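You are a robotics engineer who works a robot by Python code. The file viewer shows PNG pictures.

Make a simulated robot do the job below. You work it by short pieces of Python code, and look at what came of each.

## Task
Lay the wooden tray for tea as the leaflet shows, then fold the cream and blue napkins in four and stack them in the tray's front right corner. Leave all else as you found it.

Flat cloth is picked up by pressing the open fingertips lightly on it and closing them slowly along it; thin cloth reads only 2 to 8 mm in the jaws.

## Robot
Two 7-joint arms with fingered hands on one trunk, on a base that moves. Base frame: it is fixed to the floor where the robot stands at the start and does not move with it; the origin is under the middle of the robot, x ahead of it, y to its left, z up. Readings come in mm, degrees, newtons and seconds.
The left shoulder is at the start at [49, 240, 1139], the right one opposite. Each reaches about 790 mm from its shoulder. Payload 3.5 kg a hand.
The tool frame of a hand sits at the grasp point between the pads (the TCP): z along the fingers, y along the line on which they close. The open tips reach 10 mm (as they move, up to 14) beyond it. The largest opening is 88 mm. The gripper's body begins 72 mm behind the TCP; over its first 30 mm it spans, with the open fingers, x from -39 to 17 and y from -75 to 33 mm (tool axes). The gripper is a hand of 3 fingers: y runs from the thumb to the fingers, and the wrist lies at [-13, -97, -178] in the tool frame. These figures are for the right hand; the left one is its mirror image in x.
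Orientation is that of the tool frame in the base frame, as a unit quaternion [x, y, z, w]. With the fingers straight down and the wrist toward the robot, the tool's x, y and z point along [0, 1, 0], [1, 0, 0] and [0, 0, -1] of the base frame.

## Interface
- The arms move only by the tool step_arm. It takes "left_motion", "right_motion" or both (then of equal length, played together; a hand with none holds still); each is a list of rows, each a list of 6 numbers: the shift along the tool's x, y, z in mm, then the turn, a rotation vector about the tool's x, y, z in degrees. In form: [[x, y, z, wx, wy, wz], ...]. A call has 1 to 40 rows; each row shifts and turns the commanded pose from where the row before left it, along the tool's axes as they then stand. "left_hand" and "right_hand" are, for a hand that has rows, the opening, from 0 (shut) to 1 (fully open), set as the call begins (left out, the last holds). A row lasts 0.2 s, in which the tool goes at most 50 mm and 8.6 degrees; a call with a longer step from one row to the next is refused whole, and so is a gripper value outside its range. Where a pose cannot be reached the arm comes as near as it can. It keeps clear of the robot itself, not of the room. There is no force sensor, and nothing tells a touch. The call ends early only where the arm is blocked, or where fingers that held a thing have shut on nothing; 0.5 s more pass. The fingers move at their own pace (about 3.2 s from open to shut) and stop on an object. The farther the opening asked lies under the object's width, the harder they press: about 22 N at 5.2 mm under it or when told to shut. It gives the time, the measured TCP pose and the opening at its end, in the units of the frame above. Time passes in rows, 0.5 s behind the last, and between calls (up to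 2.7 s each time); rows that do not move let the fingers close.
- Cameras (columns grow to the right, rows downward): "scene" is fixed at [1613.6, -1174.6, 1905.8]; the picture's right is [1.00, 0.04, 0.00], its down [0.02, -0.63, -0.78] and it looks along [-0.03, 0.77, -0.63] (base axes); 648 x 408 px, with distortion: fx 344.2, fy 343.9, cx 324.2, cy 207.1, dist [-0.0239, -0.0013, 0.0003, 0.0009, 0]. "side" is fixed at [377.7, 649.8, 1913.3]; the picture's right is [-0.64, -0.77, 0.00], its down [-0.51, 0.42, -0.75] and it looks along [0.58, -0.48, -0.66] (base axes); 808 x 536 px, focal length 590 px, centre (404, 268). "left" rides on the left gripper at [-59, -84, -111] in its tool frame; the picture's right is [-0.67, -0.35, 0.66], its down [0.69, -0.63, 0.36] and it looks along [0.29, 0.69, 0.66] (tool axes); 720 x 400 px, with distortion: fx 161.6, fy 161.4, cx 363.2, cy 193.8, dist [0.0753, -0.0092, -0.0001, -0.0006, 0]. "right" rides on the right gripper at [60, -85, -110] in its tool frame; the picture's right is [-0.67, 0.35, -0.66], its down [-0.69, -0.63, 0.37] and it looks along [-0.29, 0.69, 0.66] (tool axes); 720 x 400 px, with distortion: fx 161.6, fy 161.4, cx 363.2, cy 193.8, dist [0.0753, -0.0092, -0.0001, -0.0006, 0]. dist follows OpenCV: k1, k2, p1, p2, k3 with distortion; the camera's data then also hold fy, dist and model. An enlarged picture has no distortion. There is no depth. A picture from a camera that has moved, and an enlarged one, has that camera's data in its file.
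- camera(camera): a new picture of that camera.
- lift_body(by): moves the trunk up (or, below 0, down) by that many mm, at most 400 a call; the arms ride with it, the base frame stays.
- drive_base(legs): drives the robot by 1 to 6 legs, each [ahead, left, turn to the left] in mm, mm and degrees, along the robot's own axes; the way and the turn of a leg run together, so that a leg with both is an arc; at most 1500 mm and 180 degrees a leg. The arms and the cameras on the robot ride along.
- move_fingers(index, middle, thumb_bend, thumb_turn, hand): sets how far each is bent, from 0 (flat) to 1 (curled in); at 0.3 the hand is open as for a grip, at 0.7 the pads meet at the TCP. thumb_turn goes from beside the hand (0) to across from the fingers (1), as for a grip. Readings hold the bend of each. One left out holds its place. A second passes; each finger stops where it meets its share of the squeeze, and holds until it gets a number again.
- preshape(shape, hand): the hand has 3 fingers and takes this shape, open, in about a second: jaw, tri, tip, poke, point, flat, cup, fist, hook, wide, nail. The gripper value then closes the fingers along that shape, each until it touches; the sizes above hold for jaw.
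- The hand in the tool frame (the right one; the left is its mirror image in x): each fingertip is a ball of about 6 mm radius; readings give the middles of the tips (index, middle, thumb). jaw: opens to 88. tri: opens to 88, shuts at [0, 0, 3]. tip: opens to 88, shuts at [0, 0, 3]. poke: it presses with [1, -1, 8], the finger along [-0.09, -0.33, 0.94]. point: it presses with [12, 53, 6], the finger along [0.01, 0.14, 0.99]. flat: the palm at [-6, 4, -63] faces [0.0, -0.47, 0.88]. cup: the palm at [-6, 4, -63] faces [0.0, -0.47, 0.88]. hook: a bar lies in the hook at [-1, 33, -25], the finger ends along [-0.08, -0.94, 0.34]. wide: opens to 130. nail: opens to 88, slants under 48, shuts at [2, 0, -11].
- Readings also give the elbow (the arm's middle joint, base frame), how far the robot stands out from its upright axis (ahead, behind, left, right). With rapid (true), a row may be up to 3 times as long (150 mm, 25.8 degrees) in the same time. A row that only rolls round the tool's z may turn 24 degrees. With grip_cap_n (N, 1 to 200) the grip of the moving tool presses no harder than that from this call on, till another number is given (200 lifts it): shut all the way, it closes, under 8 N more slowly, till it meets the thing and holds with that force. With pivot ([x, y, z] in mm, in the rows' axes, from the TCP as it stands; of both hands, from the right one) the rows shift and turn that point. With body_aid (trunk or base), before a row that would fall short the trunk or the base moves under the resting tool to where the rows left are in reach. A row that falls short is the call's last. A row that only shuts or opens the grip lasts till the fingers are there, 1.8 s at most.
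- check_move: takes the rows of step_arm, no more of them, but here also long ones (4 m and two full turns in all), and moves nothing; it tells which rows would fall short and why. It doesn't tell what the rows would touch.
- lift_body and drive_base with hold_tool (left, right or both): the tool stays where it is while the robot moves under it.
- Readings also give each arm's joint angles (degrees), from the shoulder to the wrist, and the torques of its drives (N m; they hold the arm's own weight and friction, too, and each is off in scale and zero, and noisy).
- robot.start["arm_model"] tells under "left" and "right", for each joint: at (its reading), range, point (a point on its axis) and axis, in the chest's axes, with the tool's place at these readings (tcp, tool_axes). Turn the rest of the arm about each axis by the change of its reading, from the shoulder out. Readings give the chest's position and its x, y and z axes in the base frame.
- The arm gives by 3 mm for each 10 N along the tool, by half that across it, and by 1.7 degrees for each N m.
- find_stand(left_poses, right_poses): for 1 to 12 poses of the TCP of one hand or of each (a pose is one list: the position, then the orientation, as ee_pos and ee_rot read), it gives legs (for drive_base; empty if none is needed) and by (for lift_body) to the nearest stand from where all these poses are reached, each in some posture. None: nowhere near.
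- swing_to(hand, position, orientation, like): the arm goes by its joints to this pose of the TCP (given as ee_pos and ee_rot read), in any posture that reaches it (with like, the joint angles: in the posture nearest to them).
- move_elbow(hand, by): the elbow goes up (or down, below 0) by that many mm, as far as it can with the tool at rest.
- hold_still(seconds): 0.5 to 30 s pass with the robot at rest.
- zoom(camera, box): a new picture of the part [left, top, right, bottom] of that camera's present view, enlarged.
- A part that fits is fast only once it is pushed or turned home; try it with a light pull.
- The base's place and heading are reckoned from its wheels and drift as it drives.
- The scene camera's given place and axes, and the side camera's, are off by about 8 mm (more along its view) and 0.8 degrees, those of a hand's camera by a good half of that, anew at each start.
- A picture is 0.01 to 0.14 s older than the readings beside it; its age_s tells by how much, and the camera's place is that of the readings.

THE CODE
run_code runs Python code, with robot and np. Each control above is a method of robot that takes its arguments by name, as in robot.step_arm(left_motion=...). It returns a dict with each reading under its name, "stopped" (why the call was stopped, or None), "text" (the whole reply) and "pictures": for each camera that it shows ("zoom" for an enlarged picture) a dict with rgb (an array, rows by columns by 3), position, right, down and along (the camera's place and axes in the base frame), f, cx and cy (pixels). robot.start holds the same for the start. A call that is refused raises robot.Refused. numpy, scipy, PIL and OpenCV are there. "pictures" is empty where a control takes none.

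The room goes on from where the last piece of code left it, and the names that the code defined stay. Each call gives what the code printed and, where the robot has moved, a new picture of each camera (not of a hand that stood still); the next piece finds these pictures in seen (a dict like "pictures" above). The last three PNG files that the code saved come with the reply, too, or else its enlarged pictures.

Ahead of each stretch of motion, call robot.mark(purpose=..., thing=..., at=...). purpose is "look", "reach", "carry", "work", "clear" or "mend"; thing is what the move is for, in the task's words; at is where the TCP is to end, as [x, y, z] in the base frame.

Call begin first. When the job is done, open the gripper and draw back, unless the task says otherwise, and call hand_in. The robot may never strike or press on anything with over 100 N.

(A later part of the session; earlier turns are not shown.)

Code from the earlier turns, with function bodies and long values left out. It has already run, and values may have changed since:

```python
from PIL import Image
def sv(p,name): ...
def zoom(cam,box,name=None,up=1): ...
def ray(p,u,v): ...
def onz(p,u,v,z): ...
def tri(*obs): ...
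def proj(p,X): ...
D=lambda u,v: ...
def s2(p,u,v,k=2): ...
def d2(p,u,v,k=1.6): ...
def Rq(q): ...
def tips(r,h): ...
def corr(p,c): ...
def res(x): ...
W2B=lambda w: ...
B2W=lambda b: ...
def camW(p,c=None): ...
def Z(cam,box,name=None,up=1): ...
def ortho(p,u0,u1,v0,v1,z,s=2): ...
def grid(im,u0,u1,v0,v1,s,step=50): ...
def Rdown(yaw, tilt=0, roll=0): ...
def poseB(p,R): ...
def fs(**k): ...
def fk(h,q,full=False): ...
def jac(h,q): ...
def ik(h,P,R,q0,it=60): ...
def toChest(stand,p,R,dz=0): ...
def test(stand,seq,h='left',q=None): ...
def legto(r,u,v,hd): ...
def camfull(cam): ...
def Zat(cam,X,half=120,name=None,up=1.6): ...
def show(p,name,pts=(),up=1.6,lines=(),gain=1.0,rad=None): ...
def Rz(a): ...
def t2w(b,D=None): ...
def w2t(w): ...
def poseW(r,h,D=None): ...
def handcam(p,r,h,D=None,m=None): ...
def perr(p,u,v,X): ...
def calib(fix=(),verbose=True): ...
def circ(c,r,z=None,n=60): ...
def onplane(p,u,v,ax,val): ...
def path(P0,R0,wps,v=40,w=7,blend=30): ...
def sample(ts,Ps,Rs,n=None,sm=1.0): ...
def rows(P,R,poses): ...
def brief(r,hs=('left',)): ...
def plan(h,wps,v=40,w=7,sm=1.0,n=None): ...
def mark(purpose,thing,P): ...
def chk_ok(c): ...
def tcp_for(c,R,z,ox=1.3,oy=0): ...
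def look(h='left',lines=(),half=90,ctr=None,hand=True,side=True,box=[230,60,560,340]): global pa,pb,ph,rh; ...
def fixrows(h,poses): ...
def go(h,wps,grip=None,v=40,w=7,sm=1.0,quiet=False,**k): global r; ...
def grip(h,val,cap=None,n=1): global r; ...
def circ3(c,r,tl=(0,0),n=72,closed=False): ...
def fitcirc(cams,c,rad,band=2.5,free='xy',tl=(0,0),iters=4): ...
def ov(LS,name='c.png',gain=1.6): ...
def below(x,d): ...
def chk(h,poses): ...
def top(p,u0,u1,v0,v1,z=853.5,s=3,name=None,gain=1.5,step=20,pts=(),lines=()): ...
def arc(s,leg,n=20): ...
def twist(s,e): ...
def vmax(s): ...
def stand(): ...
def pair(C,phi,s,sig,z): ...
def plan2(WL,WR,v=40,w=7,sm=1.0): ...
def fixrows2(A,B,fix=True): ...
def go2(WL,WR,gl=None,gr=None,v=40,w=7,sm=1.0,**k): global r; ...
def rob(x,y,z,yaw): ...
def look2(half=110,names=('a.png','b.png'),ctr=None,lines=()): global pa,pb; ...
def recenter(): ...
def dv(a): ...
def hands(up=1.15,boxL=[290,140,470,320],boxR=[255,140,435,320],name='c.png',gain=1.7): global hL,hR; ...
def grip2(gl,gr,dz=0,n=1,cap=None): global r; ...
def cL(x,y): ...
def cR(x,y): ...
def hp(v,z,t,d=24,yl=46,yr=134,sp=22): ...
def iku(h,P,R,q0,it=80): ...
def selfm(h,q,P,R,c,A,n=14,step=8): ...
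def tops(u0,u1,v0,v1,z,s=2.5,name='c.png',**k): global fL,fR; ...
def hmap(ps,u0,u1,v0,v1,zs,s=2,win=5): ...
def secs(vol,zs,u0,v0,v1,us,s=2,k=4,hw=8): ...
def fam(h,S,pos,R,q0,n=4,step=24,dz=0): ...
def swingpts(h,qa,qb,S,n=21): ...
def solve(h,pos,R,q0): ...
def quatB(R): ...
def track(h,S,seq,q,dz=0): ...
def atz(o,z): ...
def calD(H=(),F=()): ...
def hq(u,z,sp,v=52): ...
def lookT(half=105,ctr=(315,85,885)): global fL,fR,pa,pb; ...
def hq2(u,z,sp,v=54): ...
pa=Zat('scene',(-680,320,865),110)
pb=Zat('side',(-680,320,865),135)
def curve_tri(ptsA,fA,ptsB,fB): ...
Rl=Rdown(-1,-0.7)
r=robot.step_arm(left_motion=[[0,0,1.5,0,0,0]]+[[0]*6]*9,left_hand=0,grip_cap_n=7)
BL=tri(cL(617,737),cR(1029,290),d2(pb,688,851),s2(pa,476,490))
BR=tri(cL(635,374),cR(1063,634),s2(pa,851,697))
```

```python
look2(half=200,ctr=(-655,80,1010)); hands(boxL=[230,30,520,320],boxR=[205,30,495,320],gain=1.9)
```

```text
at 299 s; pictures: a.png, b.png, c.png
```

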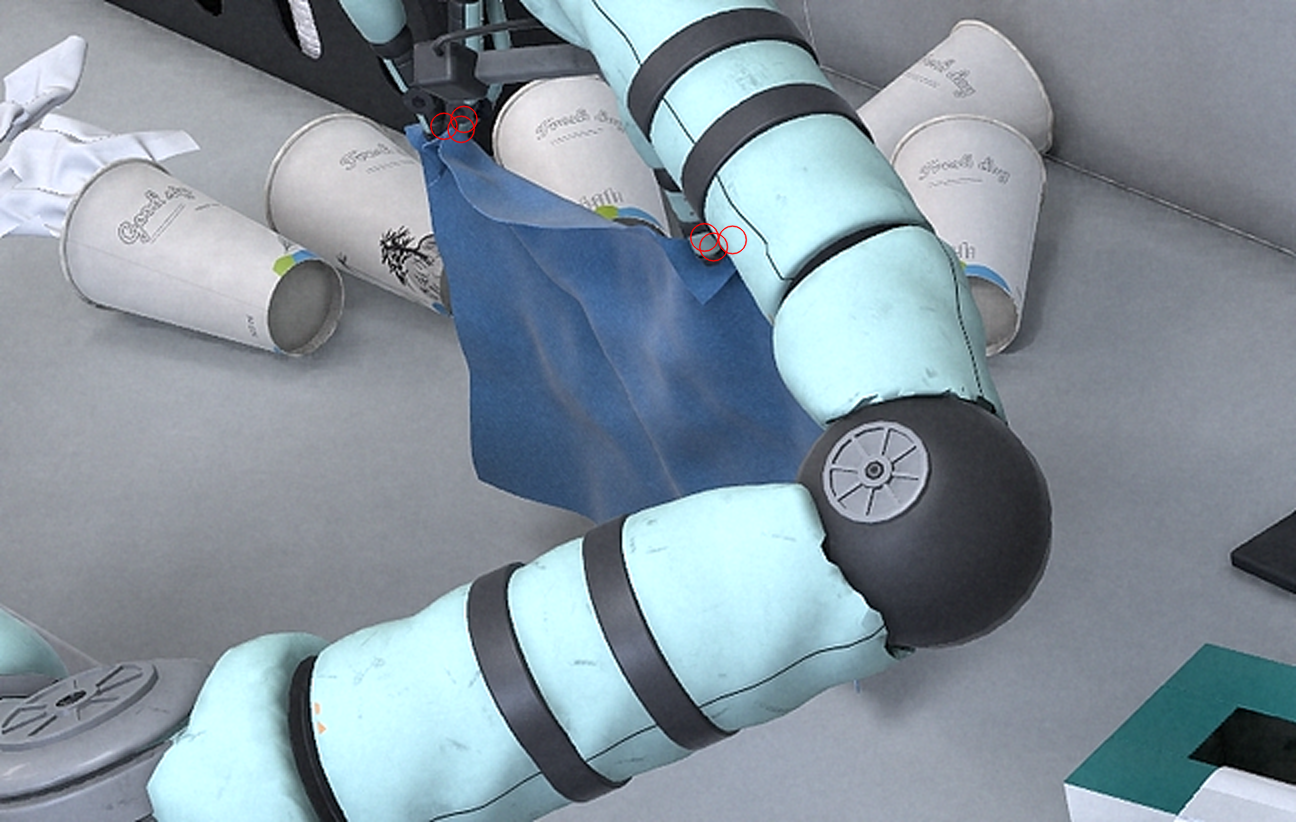

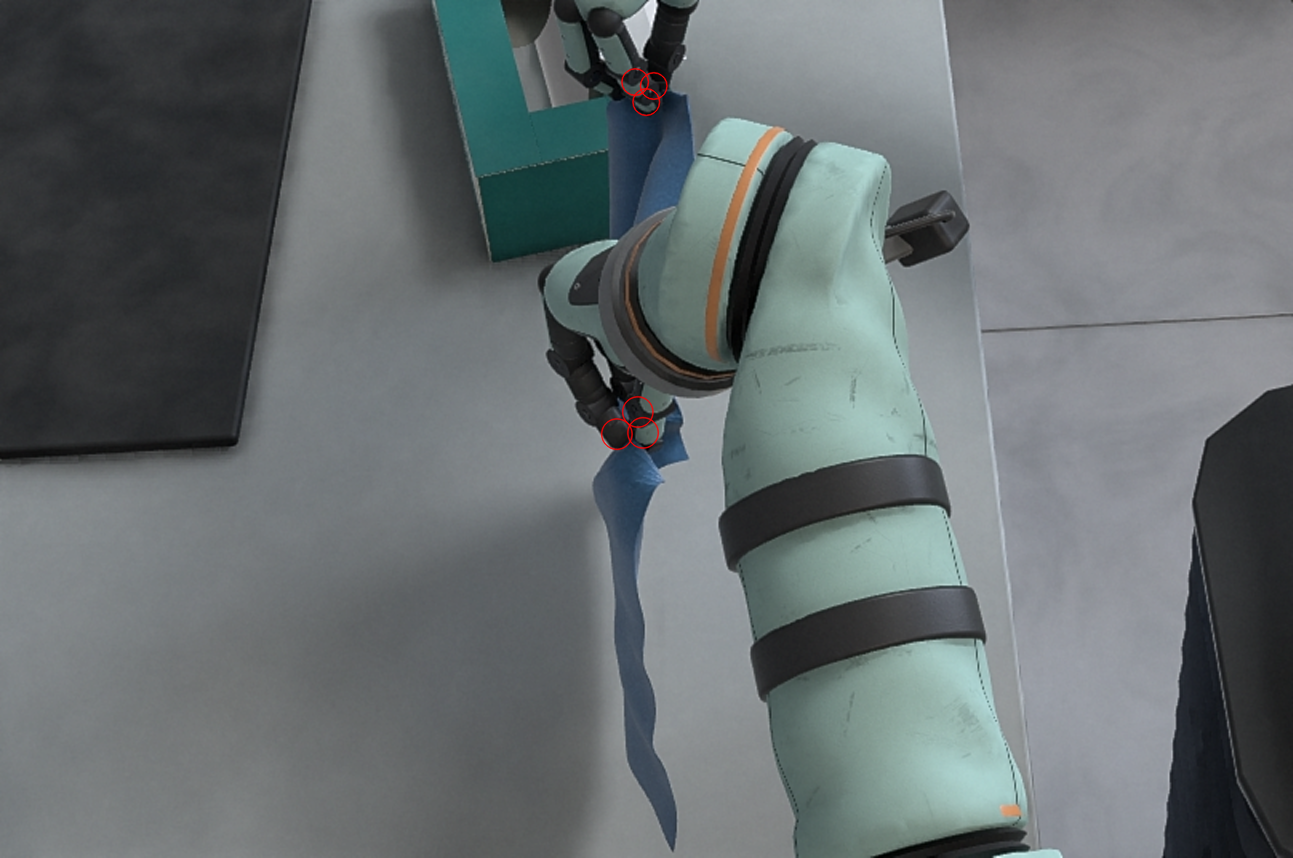

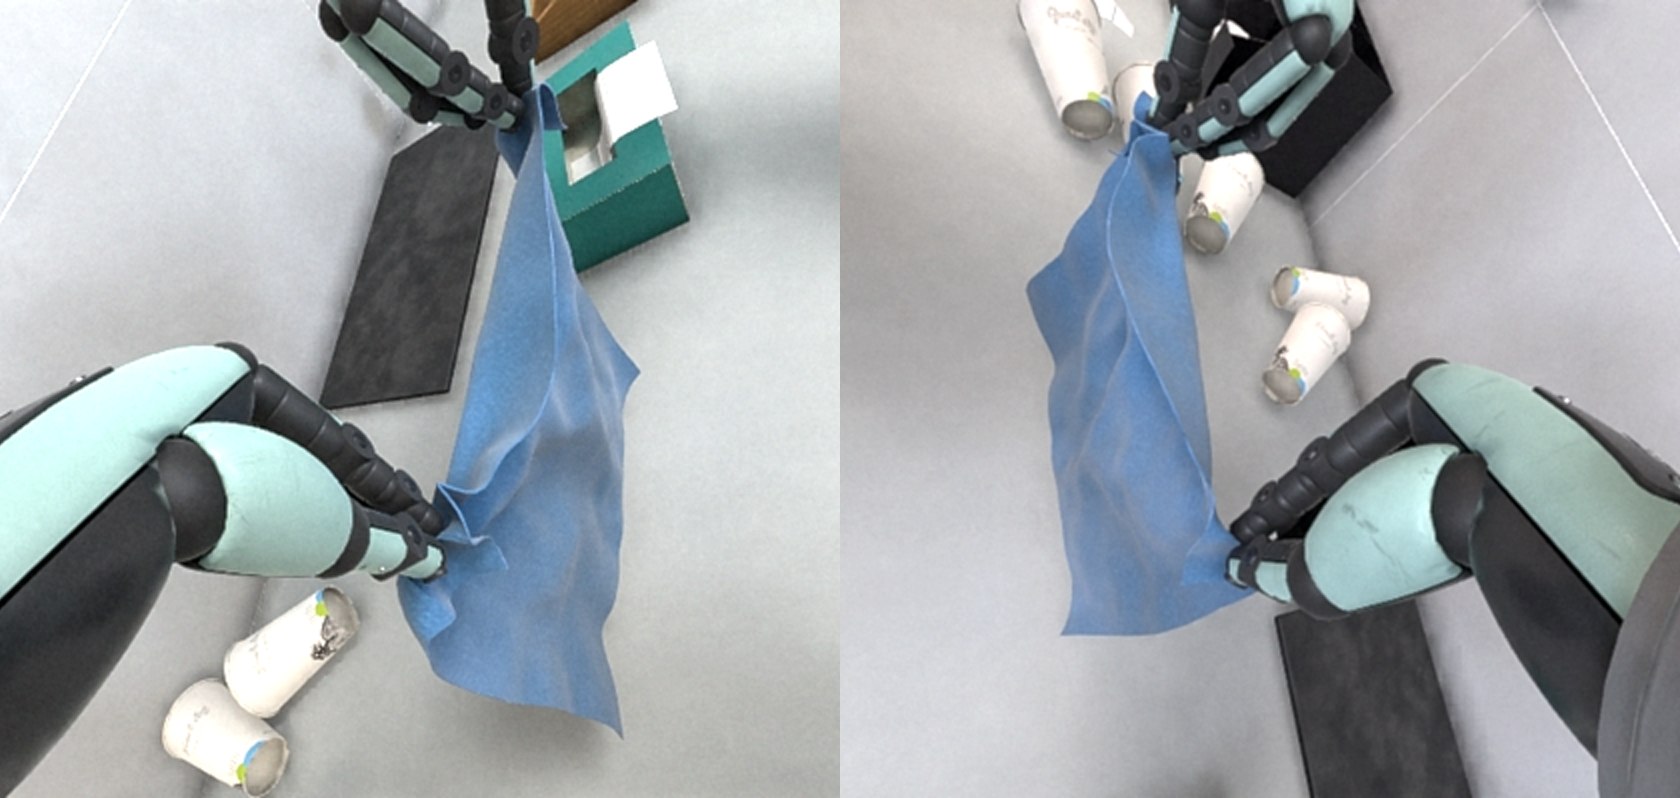

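```python
print('BL fixed',tri(d2(pb,674,852),s2(pa,480,481)),'hands',tri(cL(623,738),cR(1026,289)))
print('BR hands',tri(cL(640,373),cR(1060,634)),'R+scene',tri(cR(1060,634),s2(pa,857,692)))
```

```text
BL fixed (array([-811.8,   72.7,  918. ]), [0.0, 0.0]) hands (array([-811.8,   72.9,  923.5]), [0.6, 0.6])
BR hands (array([-556.9,   91. ,  887.2]), [0.3, 0.3]) R+scene (array([-557. ,   90.7,  886.2]), [0.4, 0.4])
at 299 s; pictures: none, as the robot has not moved
```

```python
uL,uR=-745.7,-566.3
W=[hp(35,1098,(0,1),yl=45,yr=135),hp(77,1067,(0.1,1),yl=45,yr=135),hp(207,950,(0.1,1),yl=45,yr=135)]
mark('work','blue napkin',W[-1][0][0])
go2([w[0] for w in W],[w[1] for w in W])
look2(half=190,ctr=(-655,130,880),names=('a.png',None))
top(pb,-820,-490,20,220,854,4,'b.png',gain=2.0)
tops(-830,-490,20,260,854,2.5,'c.png')
```

```text
t 302.2 stopped None
 left P [-745.   205.7  938. ] yaw 45.0 z [-0.0, 0.0, -1.0] grip 0.0 q [82, 51, -53, 94, 97, -78, 36] elb [-1046.   -29.  1064.] tq [11.7, 4.2, 5.3, 1.0, -0.1, 0.2, 0.0]
 right P [-565.1  208.3  961.7] yaw 134.8 z [-0.0, 0.0, -1.0] grip 0.0 q [83, 51, -49, 91, 101, -82, 33] elb [-280.  -42. 1068.] tq [12.8, 3.8, 6.0, 1.1, -0.1, 0.3, 0.0]
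at 302 s; pictures: scene, right, left, side, a.png, b.png, c.png
```

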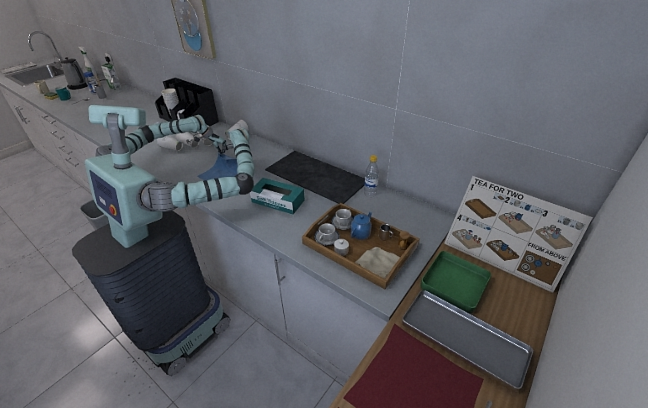

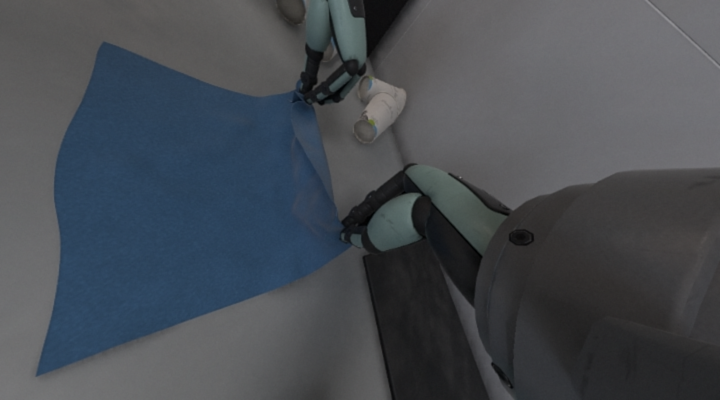

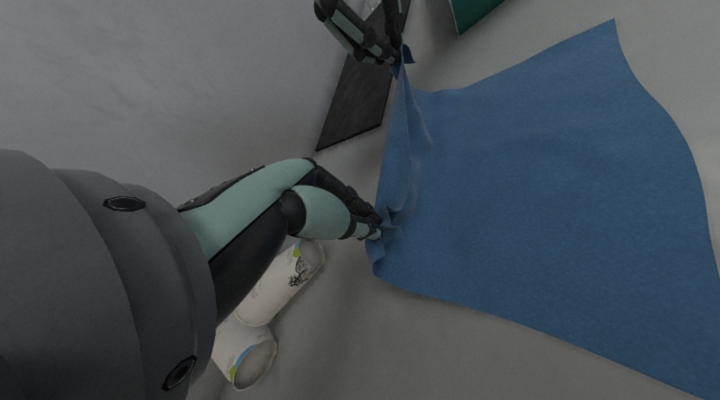

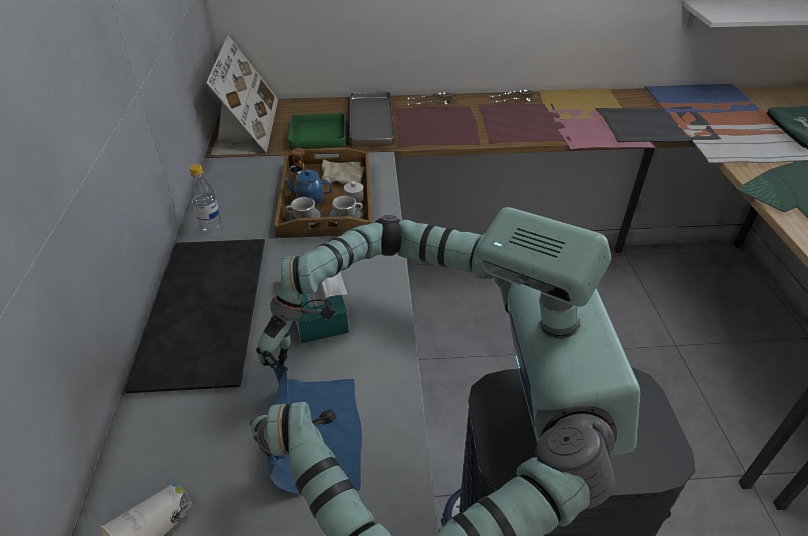

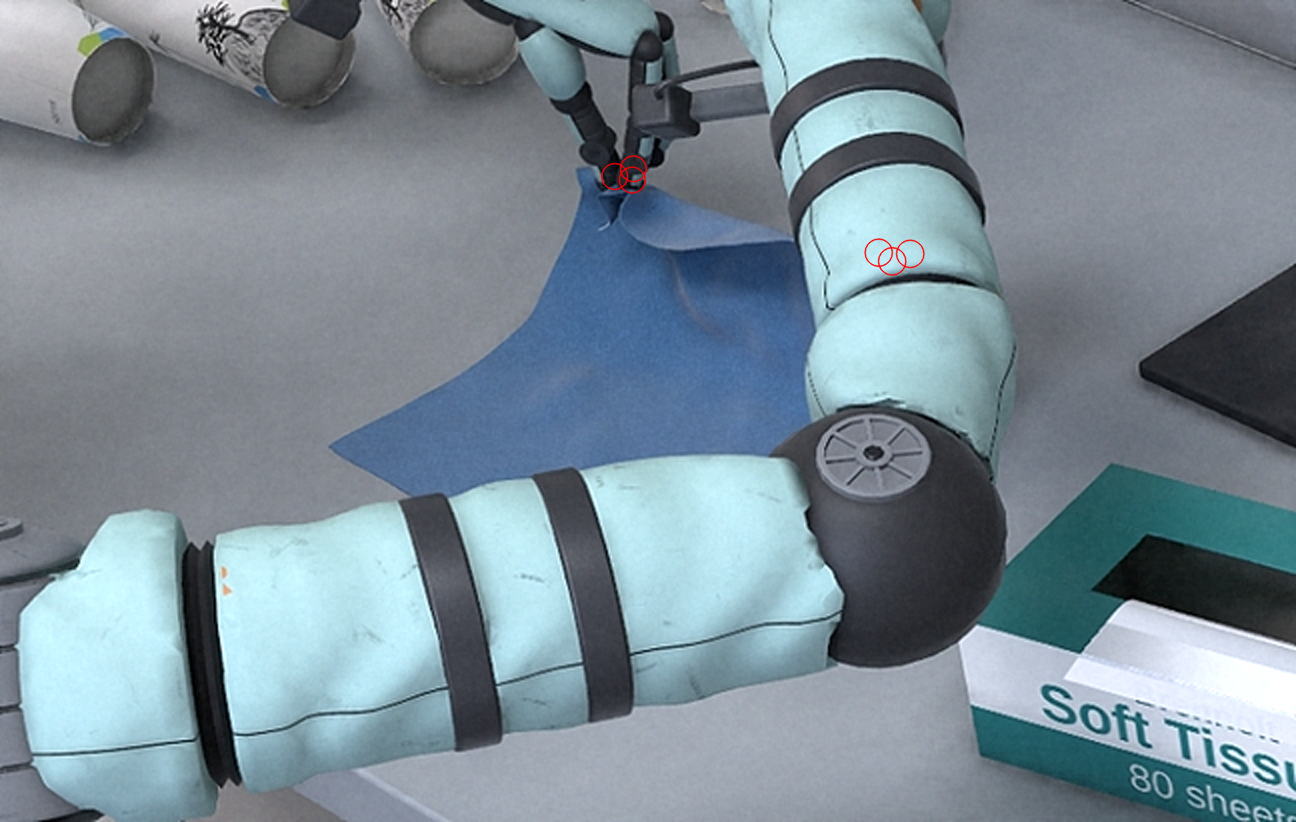

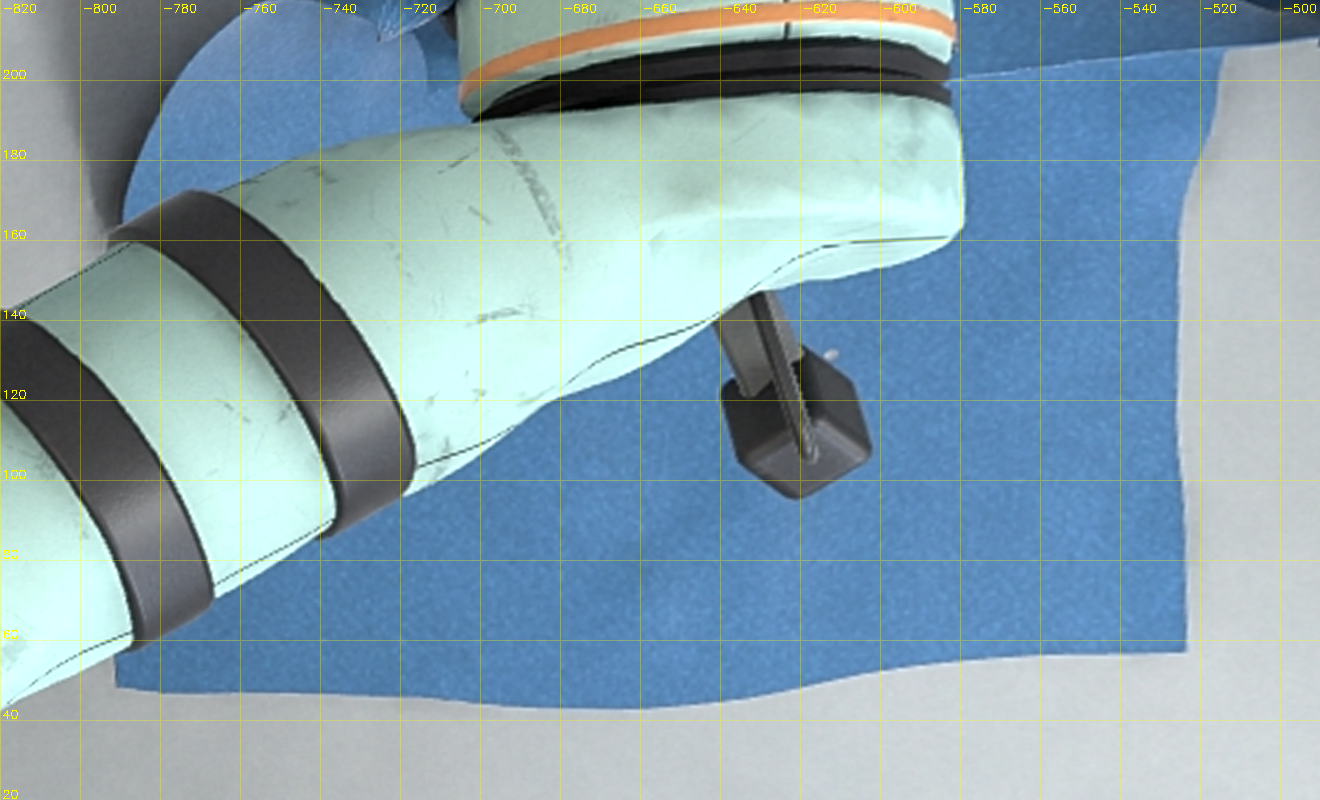

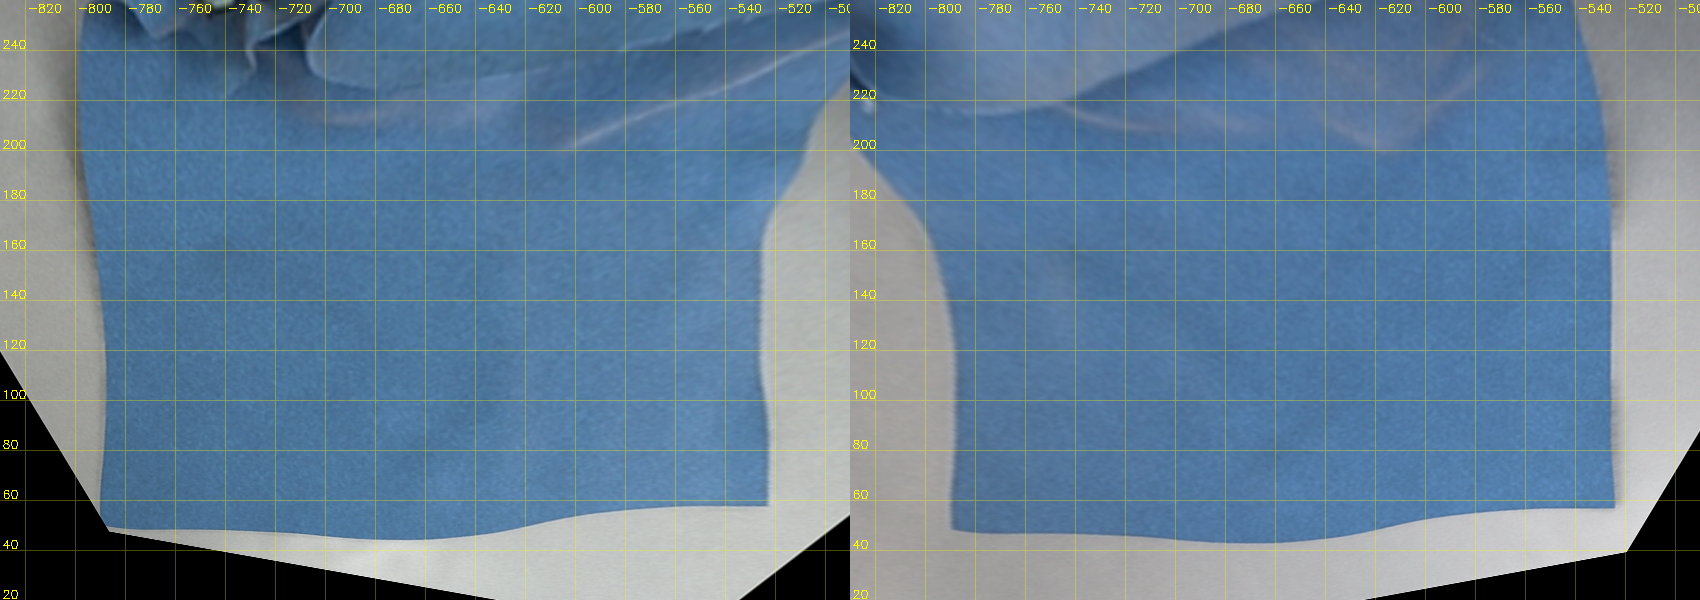

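```python
mark('work','blue napkin',(-746,97,895))
go2([((-746,160,928),Rdown(45),18),((-746.5,97,895),Rdown(45),14)],[((-565.5,152,945),Rdown(135),18),((-566,92,895),Rdown(135),14)])
look2(half=160,ctr=(-655,115,870))
hands(boxL=[250,50,540,340],boxR=[185,50,475,340],gain=2.0)
```

```text
t 304.9 stopped None
 left P [-745.7   97.1  894.6] yaw 45.0 z [0.0, -0.0, -1.0] grip 0.0 q [73, 60, -55, 121, 85, -77, 56] elb [-1092.   -64.  1046.] tq [10.2, 3.7, 5.1, 0.6, -0.0, 0.0, 0.0]
 right P [-565.6   91.3  895.7] yaw 134.8 z [-0.0, 0.0, -1.0] grip 0.0 q [69, 60, -50, 122, 87, -78, 52] elb [-228.  -87. 1034.] tq [10.4, 3.7, 5.6, 0.5, -0.1, 0.2, -0.0]
at 305 s; pictures: scene, right, left, side, a.png, b.png, c.png
```

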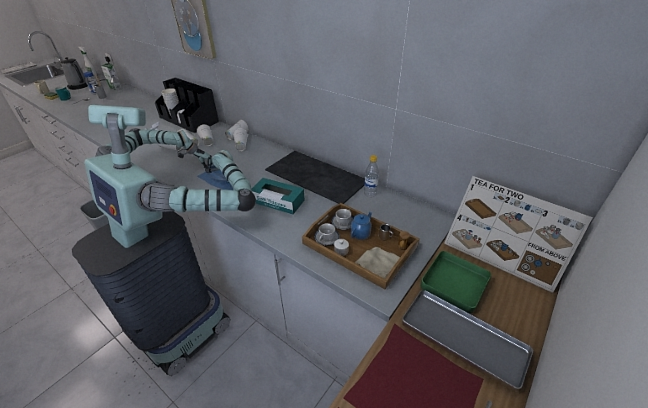

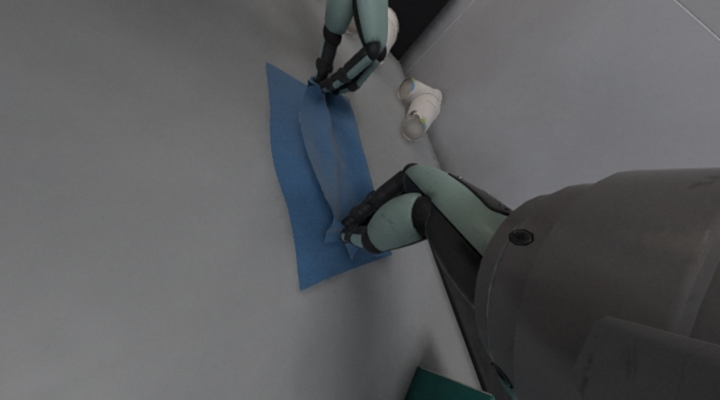

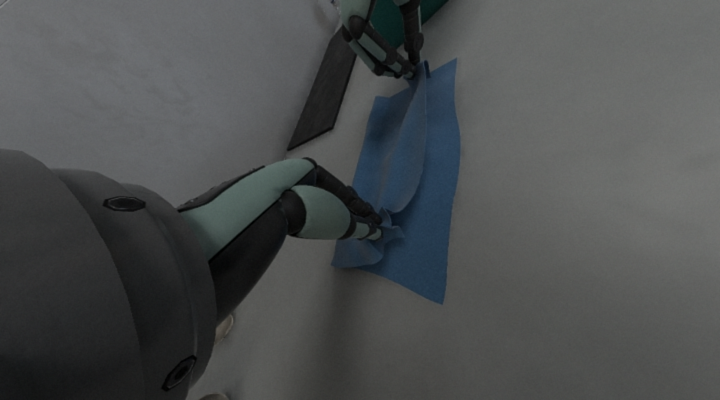

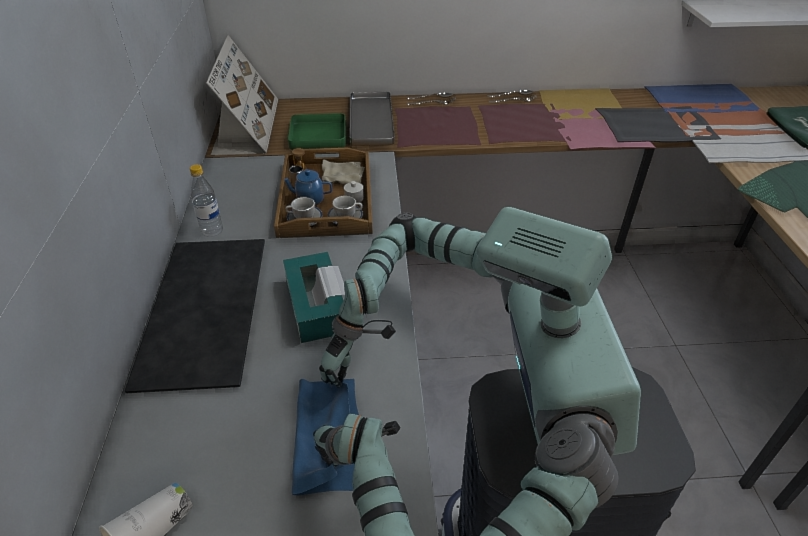

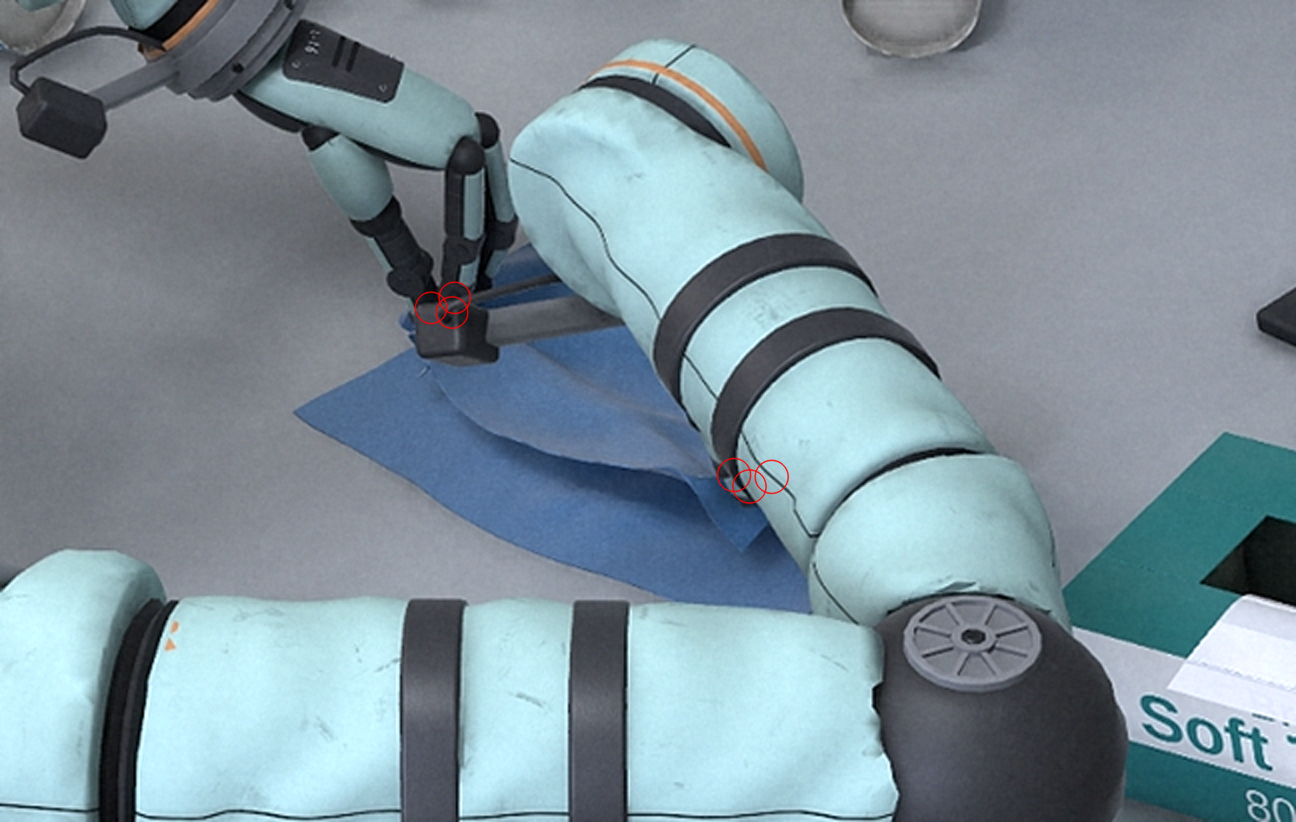

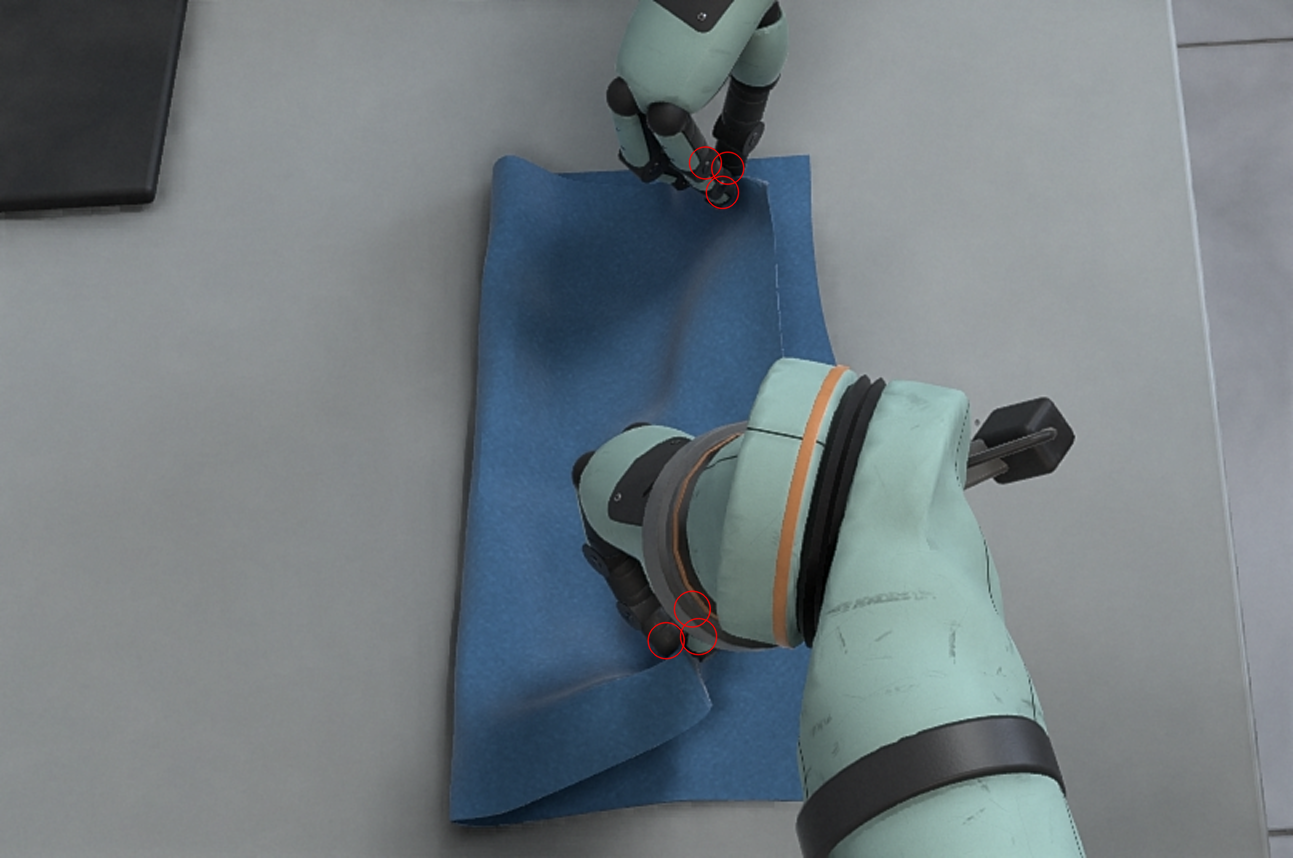

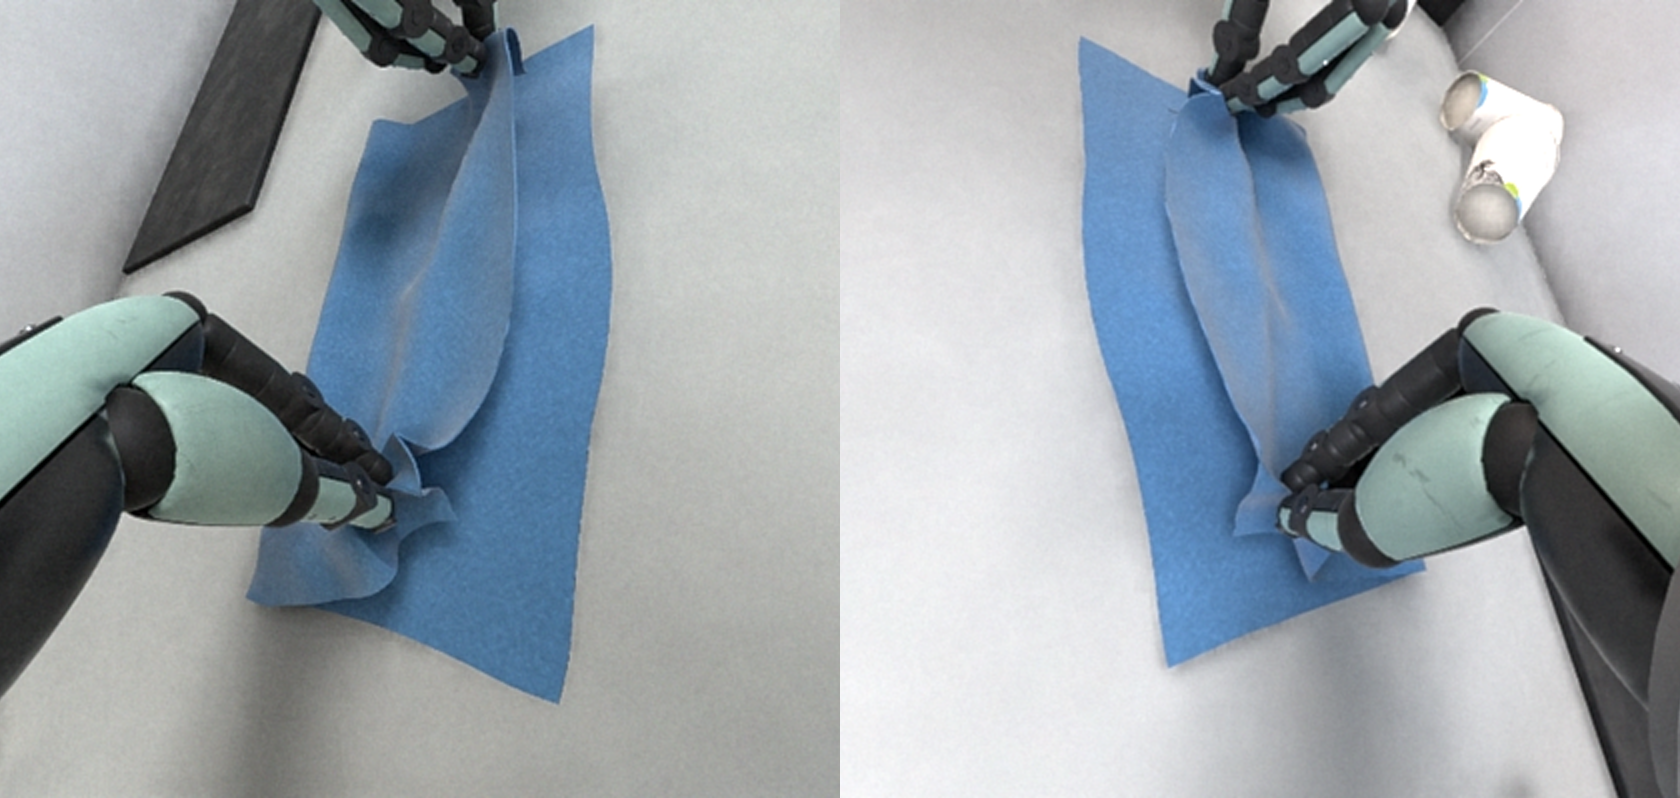

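```python
print('BL',tri(cL(559,703),cR(1080,37),s2(pa,294,412)))
print('BR',tri(cL(593,25),cR(1169,667),d2(pb,808,155)))
print('foldL',tri(cL(247,598),d2(pb,451,820)),'foldR',tri(cR(1426,570),d2(pb,497,162)))
for x,y in [(483,270),(475,420),(463,560),(455,700)]: print('fold',onz(pb,x/1.6,y/1.6,860).round(1))
print('TL tip',tri(cL(456,518),cR(1168,113)),'TR tip',tri(cL(524,72),cR(1232,534),s2(pa,742,552)))
print('side flap L',tri(cL(395,570),d2(pb,711,708)))
print('edge')
curve_tri([(514,130),(517,220),(510,320),(485,395),(450,443)],cL,[(720,477),(660,470),(600,463),(530,447),(480,425),(445,398),(432,370)],lambda x,y:s2(pa,x,y))
print('valley')
curve_tri([(470,140),(440,235),(405,295),(395,380)],cL,[(1240,135),(1255,220),(1275,310),(1275,380),(1285,450)],cR)
zL=handcam(zoom('left',[340,60,500,260]),r,'left'); zR=handcam(zoom('right',[250,70,410,270]),r,'right')
zs=np.arange(850,900,0.7); Hh,Sc,vol=hmap([zL,zR],-760,-560,30,200,zs,2,7)
Image.fromarray(secs(vol,zs,-760,30,200,[-700,-660,-620],k=5,hw=6)).save('a.png')
```

```text
BL (array([-790.2,   48.7,  851.9]), [0.7, 0.6, 0.6])
BR (array([-524.4,   57.4,  854.4]), [0.3, 0.1, 0.2])
foldL (array([-795.3,  175.2,  863.3]), [0.1, 0.1]) foldR (array([-526.9,  176.6,  864.3]), [0.1, 0.1])
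fold [-574.2  179.4  860. ]
fold [-640.2  178.   860. ]
fold [-697.2  178.4  860. ]
fold [-750.5  177.5  860. ]
TL tip (array([-747.7,   78.8,  867.3]), [0.7, 0.7]) TR tip (array([-558. ,   76.8,  870. ]), [1.7, 0.8, 1.0])
side flap L (array([-768.2,   90.7,  877.3]), [1.2, 1.2])
edge
(514, 130) [-613.7   68.   889.3] [0.1, 0.1]
(517, 220) [-647.7   65.9  881.9] [0.1, 0.1]
(510, 320) [-683.    66.4  876. ] [0.0, 0.0]
(485, 395) [-713.1   66.3  885.2] [0.0, 0.0]
(450, 443) [-711.9  109.2  829.6] [0.1, 0.1]
valley
(470, 140) [-585.1   99.9  872.8] [1.7, 1.7]
(440, 235) [-610.1  123.3  847.3] [0.0, 0.0]
(405, 295) [-692.3   80.1  912.4] [1.1, 1.1]
(395, 380) [-704.9  103.   882.8] [0.0, 0.0]
at 305 s; pictures: a.png
```

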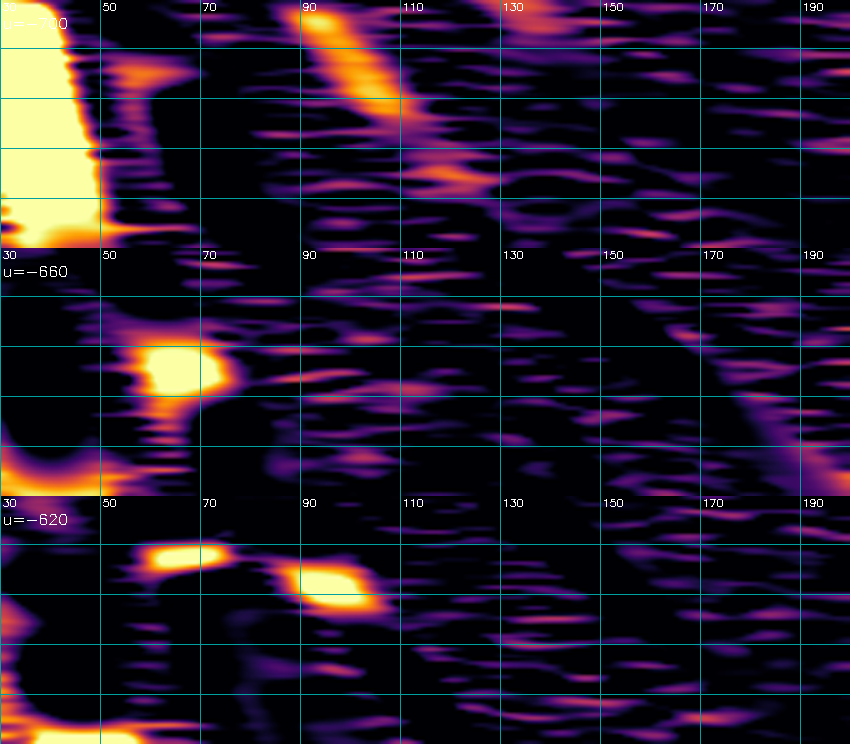

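```python
mark('work','blue napkin',(-746.5,83,885))
go2([((-746.5,85,891),Rdown(45),7),((-746.5,83,885),Rdown(45),5)],[((-565.5,84,890),Rdown(135),7),((-565.5,82,883),Rdown(135),5)],sm=0.7)
mark('clear','blue napkin',(-760,70,918))
rw=[[0,0,0,0,0,0],[0,-1,0,0,0,0],[0,-2,0,0,0,0],[0,-2.5,0,0,0,0],[0,-2.5,0,0,0,0],[0,-2.5,-1,0,0,0],[0,-2.5,-3,0,0,0],[0,-2,-8,0,0,0],[0,-2,-11,0,0,0],[0,-1,-10,0,0,0]]
r=robot.step_arm(left_motion=rw,right_motion=rw,left_hand=44/130,right_hand=44/88); brief(r,('left','right'))
look2(half=160,ctr=(-655,115,870),names=('a.png',None))
top(pb,-820,-490,20,200,855,4,'b.png',gain=2.0)
hands(boxL=[250,50,540,340],boxR=[185,50,475,340],gain=2.0)
```

```text
t 306.3 stopped None
 left P [-746.3   82.7  885.2] yaw 45.0 z [0.0, -0.0, -1.0] grip 0.0 q [72, 60, -56, 124, 83, -77, 58] elb [-1096.   -69.  1040.] tq [9.3, 3.7, 4.9, 1.0, -0.1, 0.0, 0.0]
 right P [-565.    80.9  883.3] yaw 135.2 z [-0.0, 0.0, -1.0] grip 0.0 q [67, 60, -51, 124, 84, -77, 52] elb [-224.  -93. 1027.] tq [9.7, 4.4, 5.8, 0.8, -0.1, 0.2, -0.0]
t 309.8 stopped None
 left P [-758.8   69.6  917.7] yaw 45.0 z [0.0, -0.0, -1.0] grip 43.7 q [74, 65, -54, 128, 89, -78, 60] elb [-1110.   -76.  1066.] tq [9.1, 3.6, 4.9, 0.6, -0.1, 0.1, 0.0]
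 right P [-552.7   68.6  916.6] yaw 135.2 z [-0.0, 0.0, -1.0] grip 43.4 q [70, 65, -49, 127, 91, -79, 54] elb [-211.  -99. 1053.] tq [9.2, 3.7, 5.7, 0.3, -0.2, 0.2, 0.0]
at 310 s; pictures: scene, right, left, side, a.png, b.png, c.png
```

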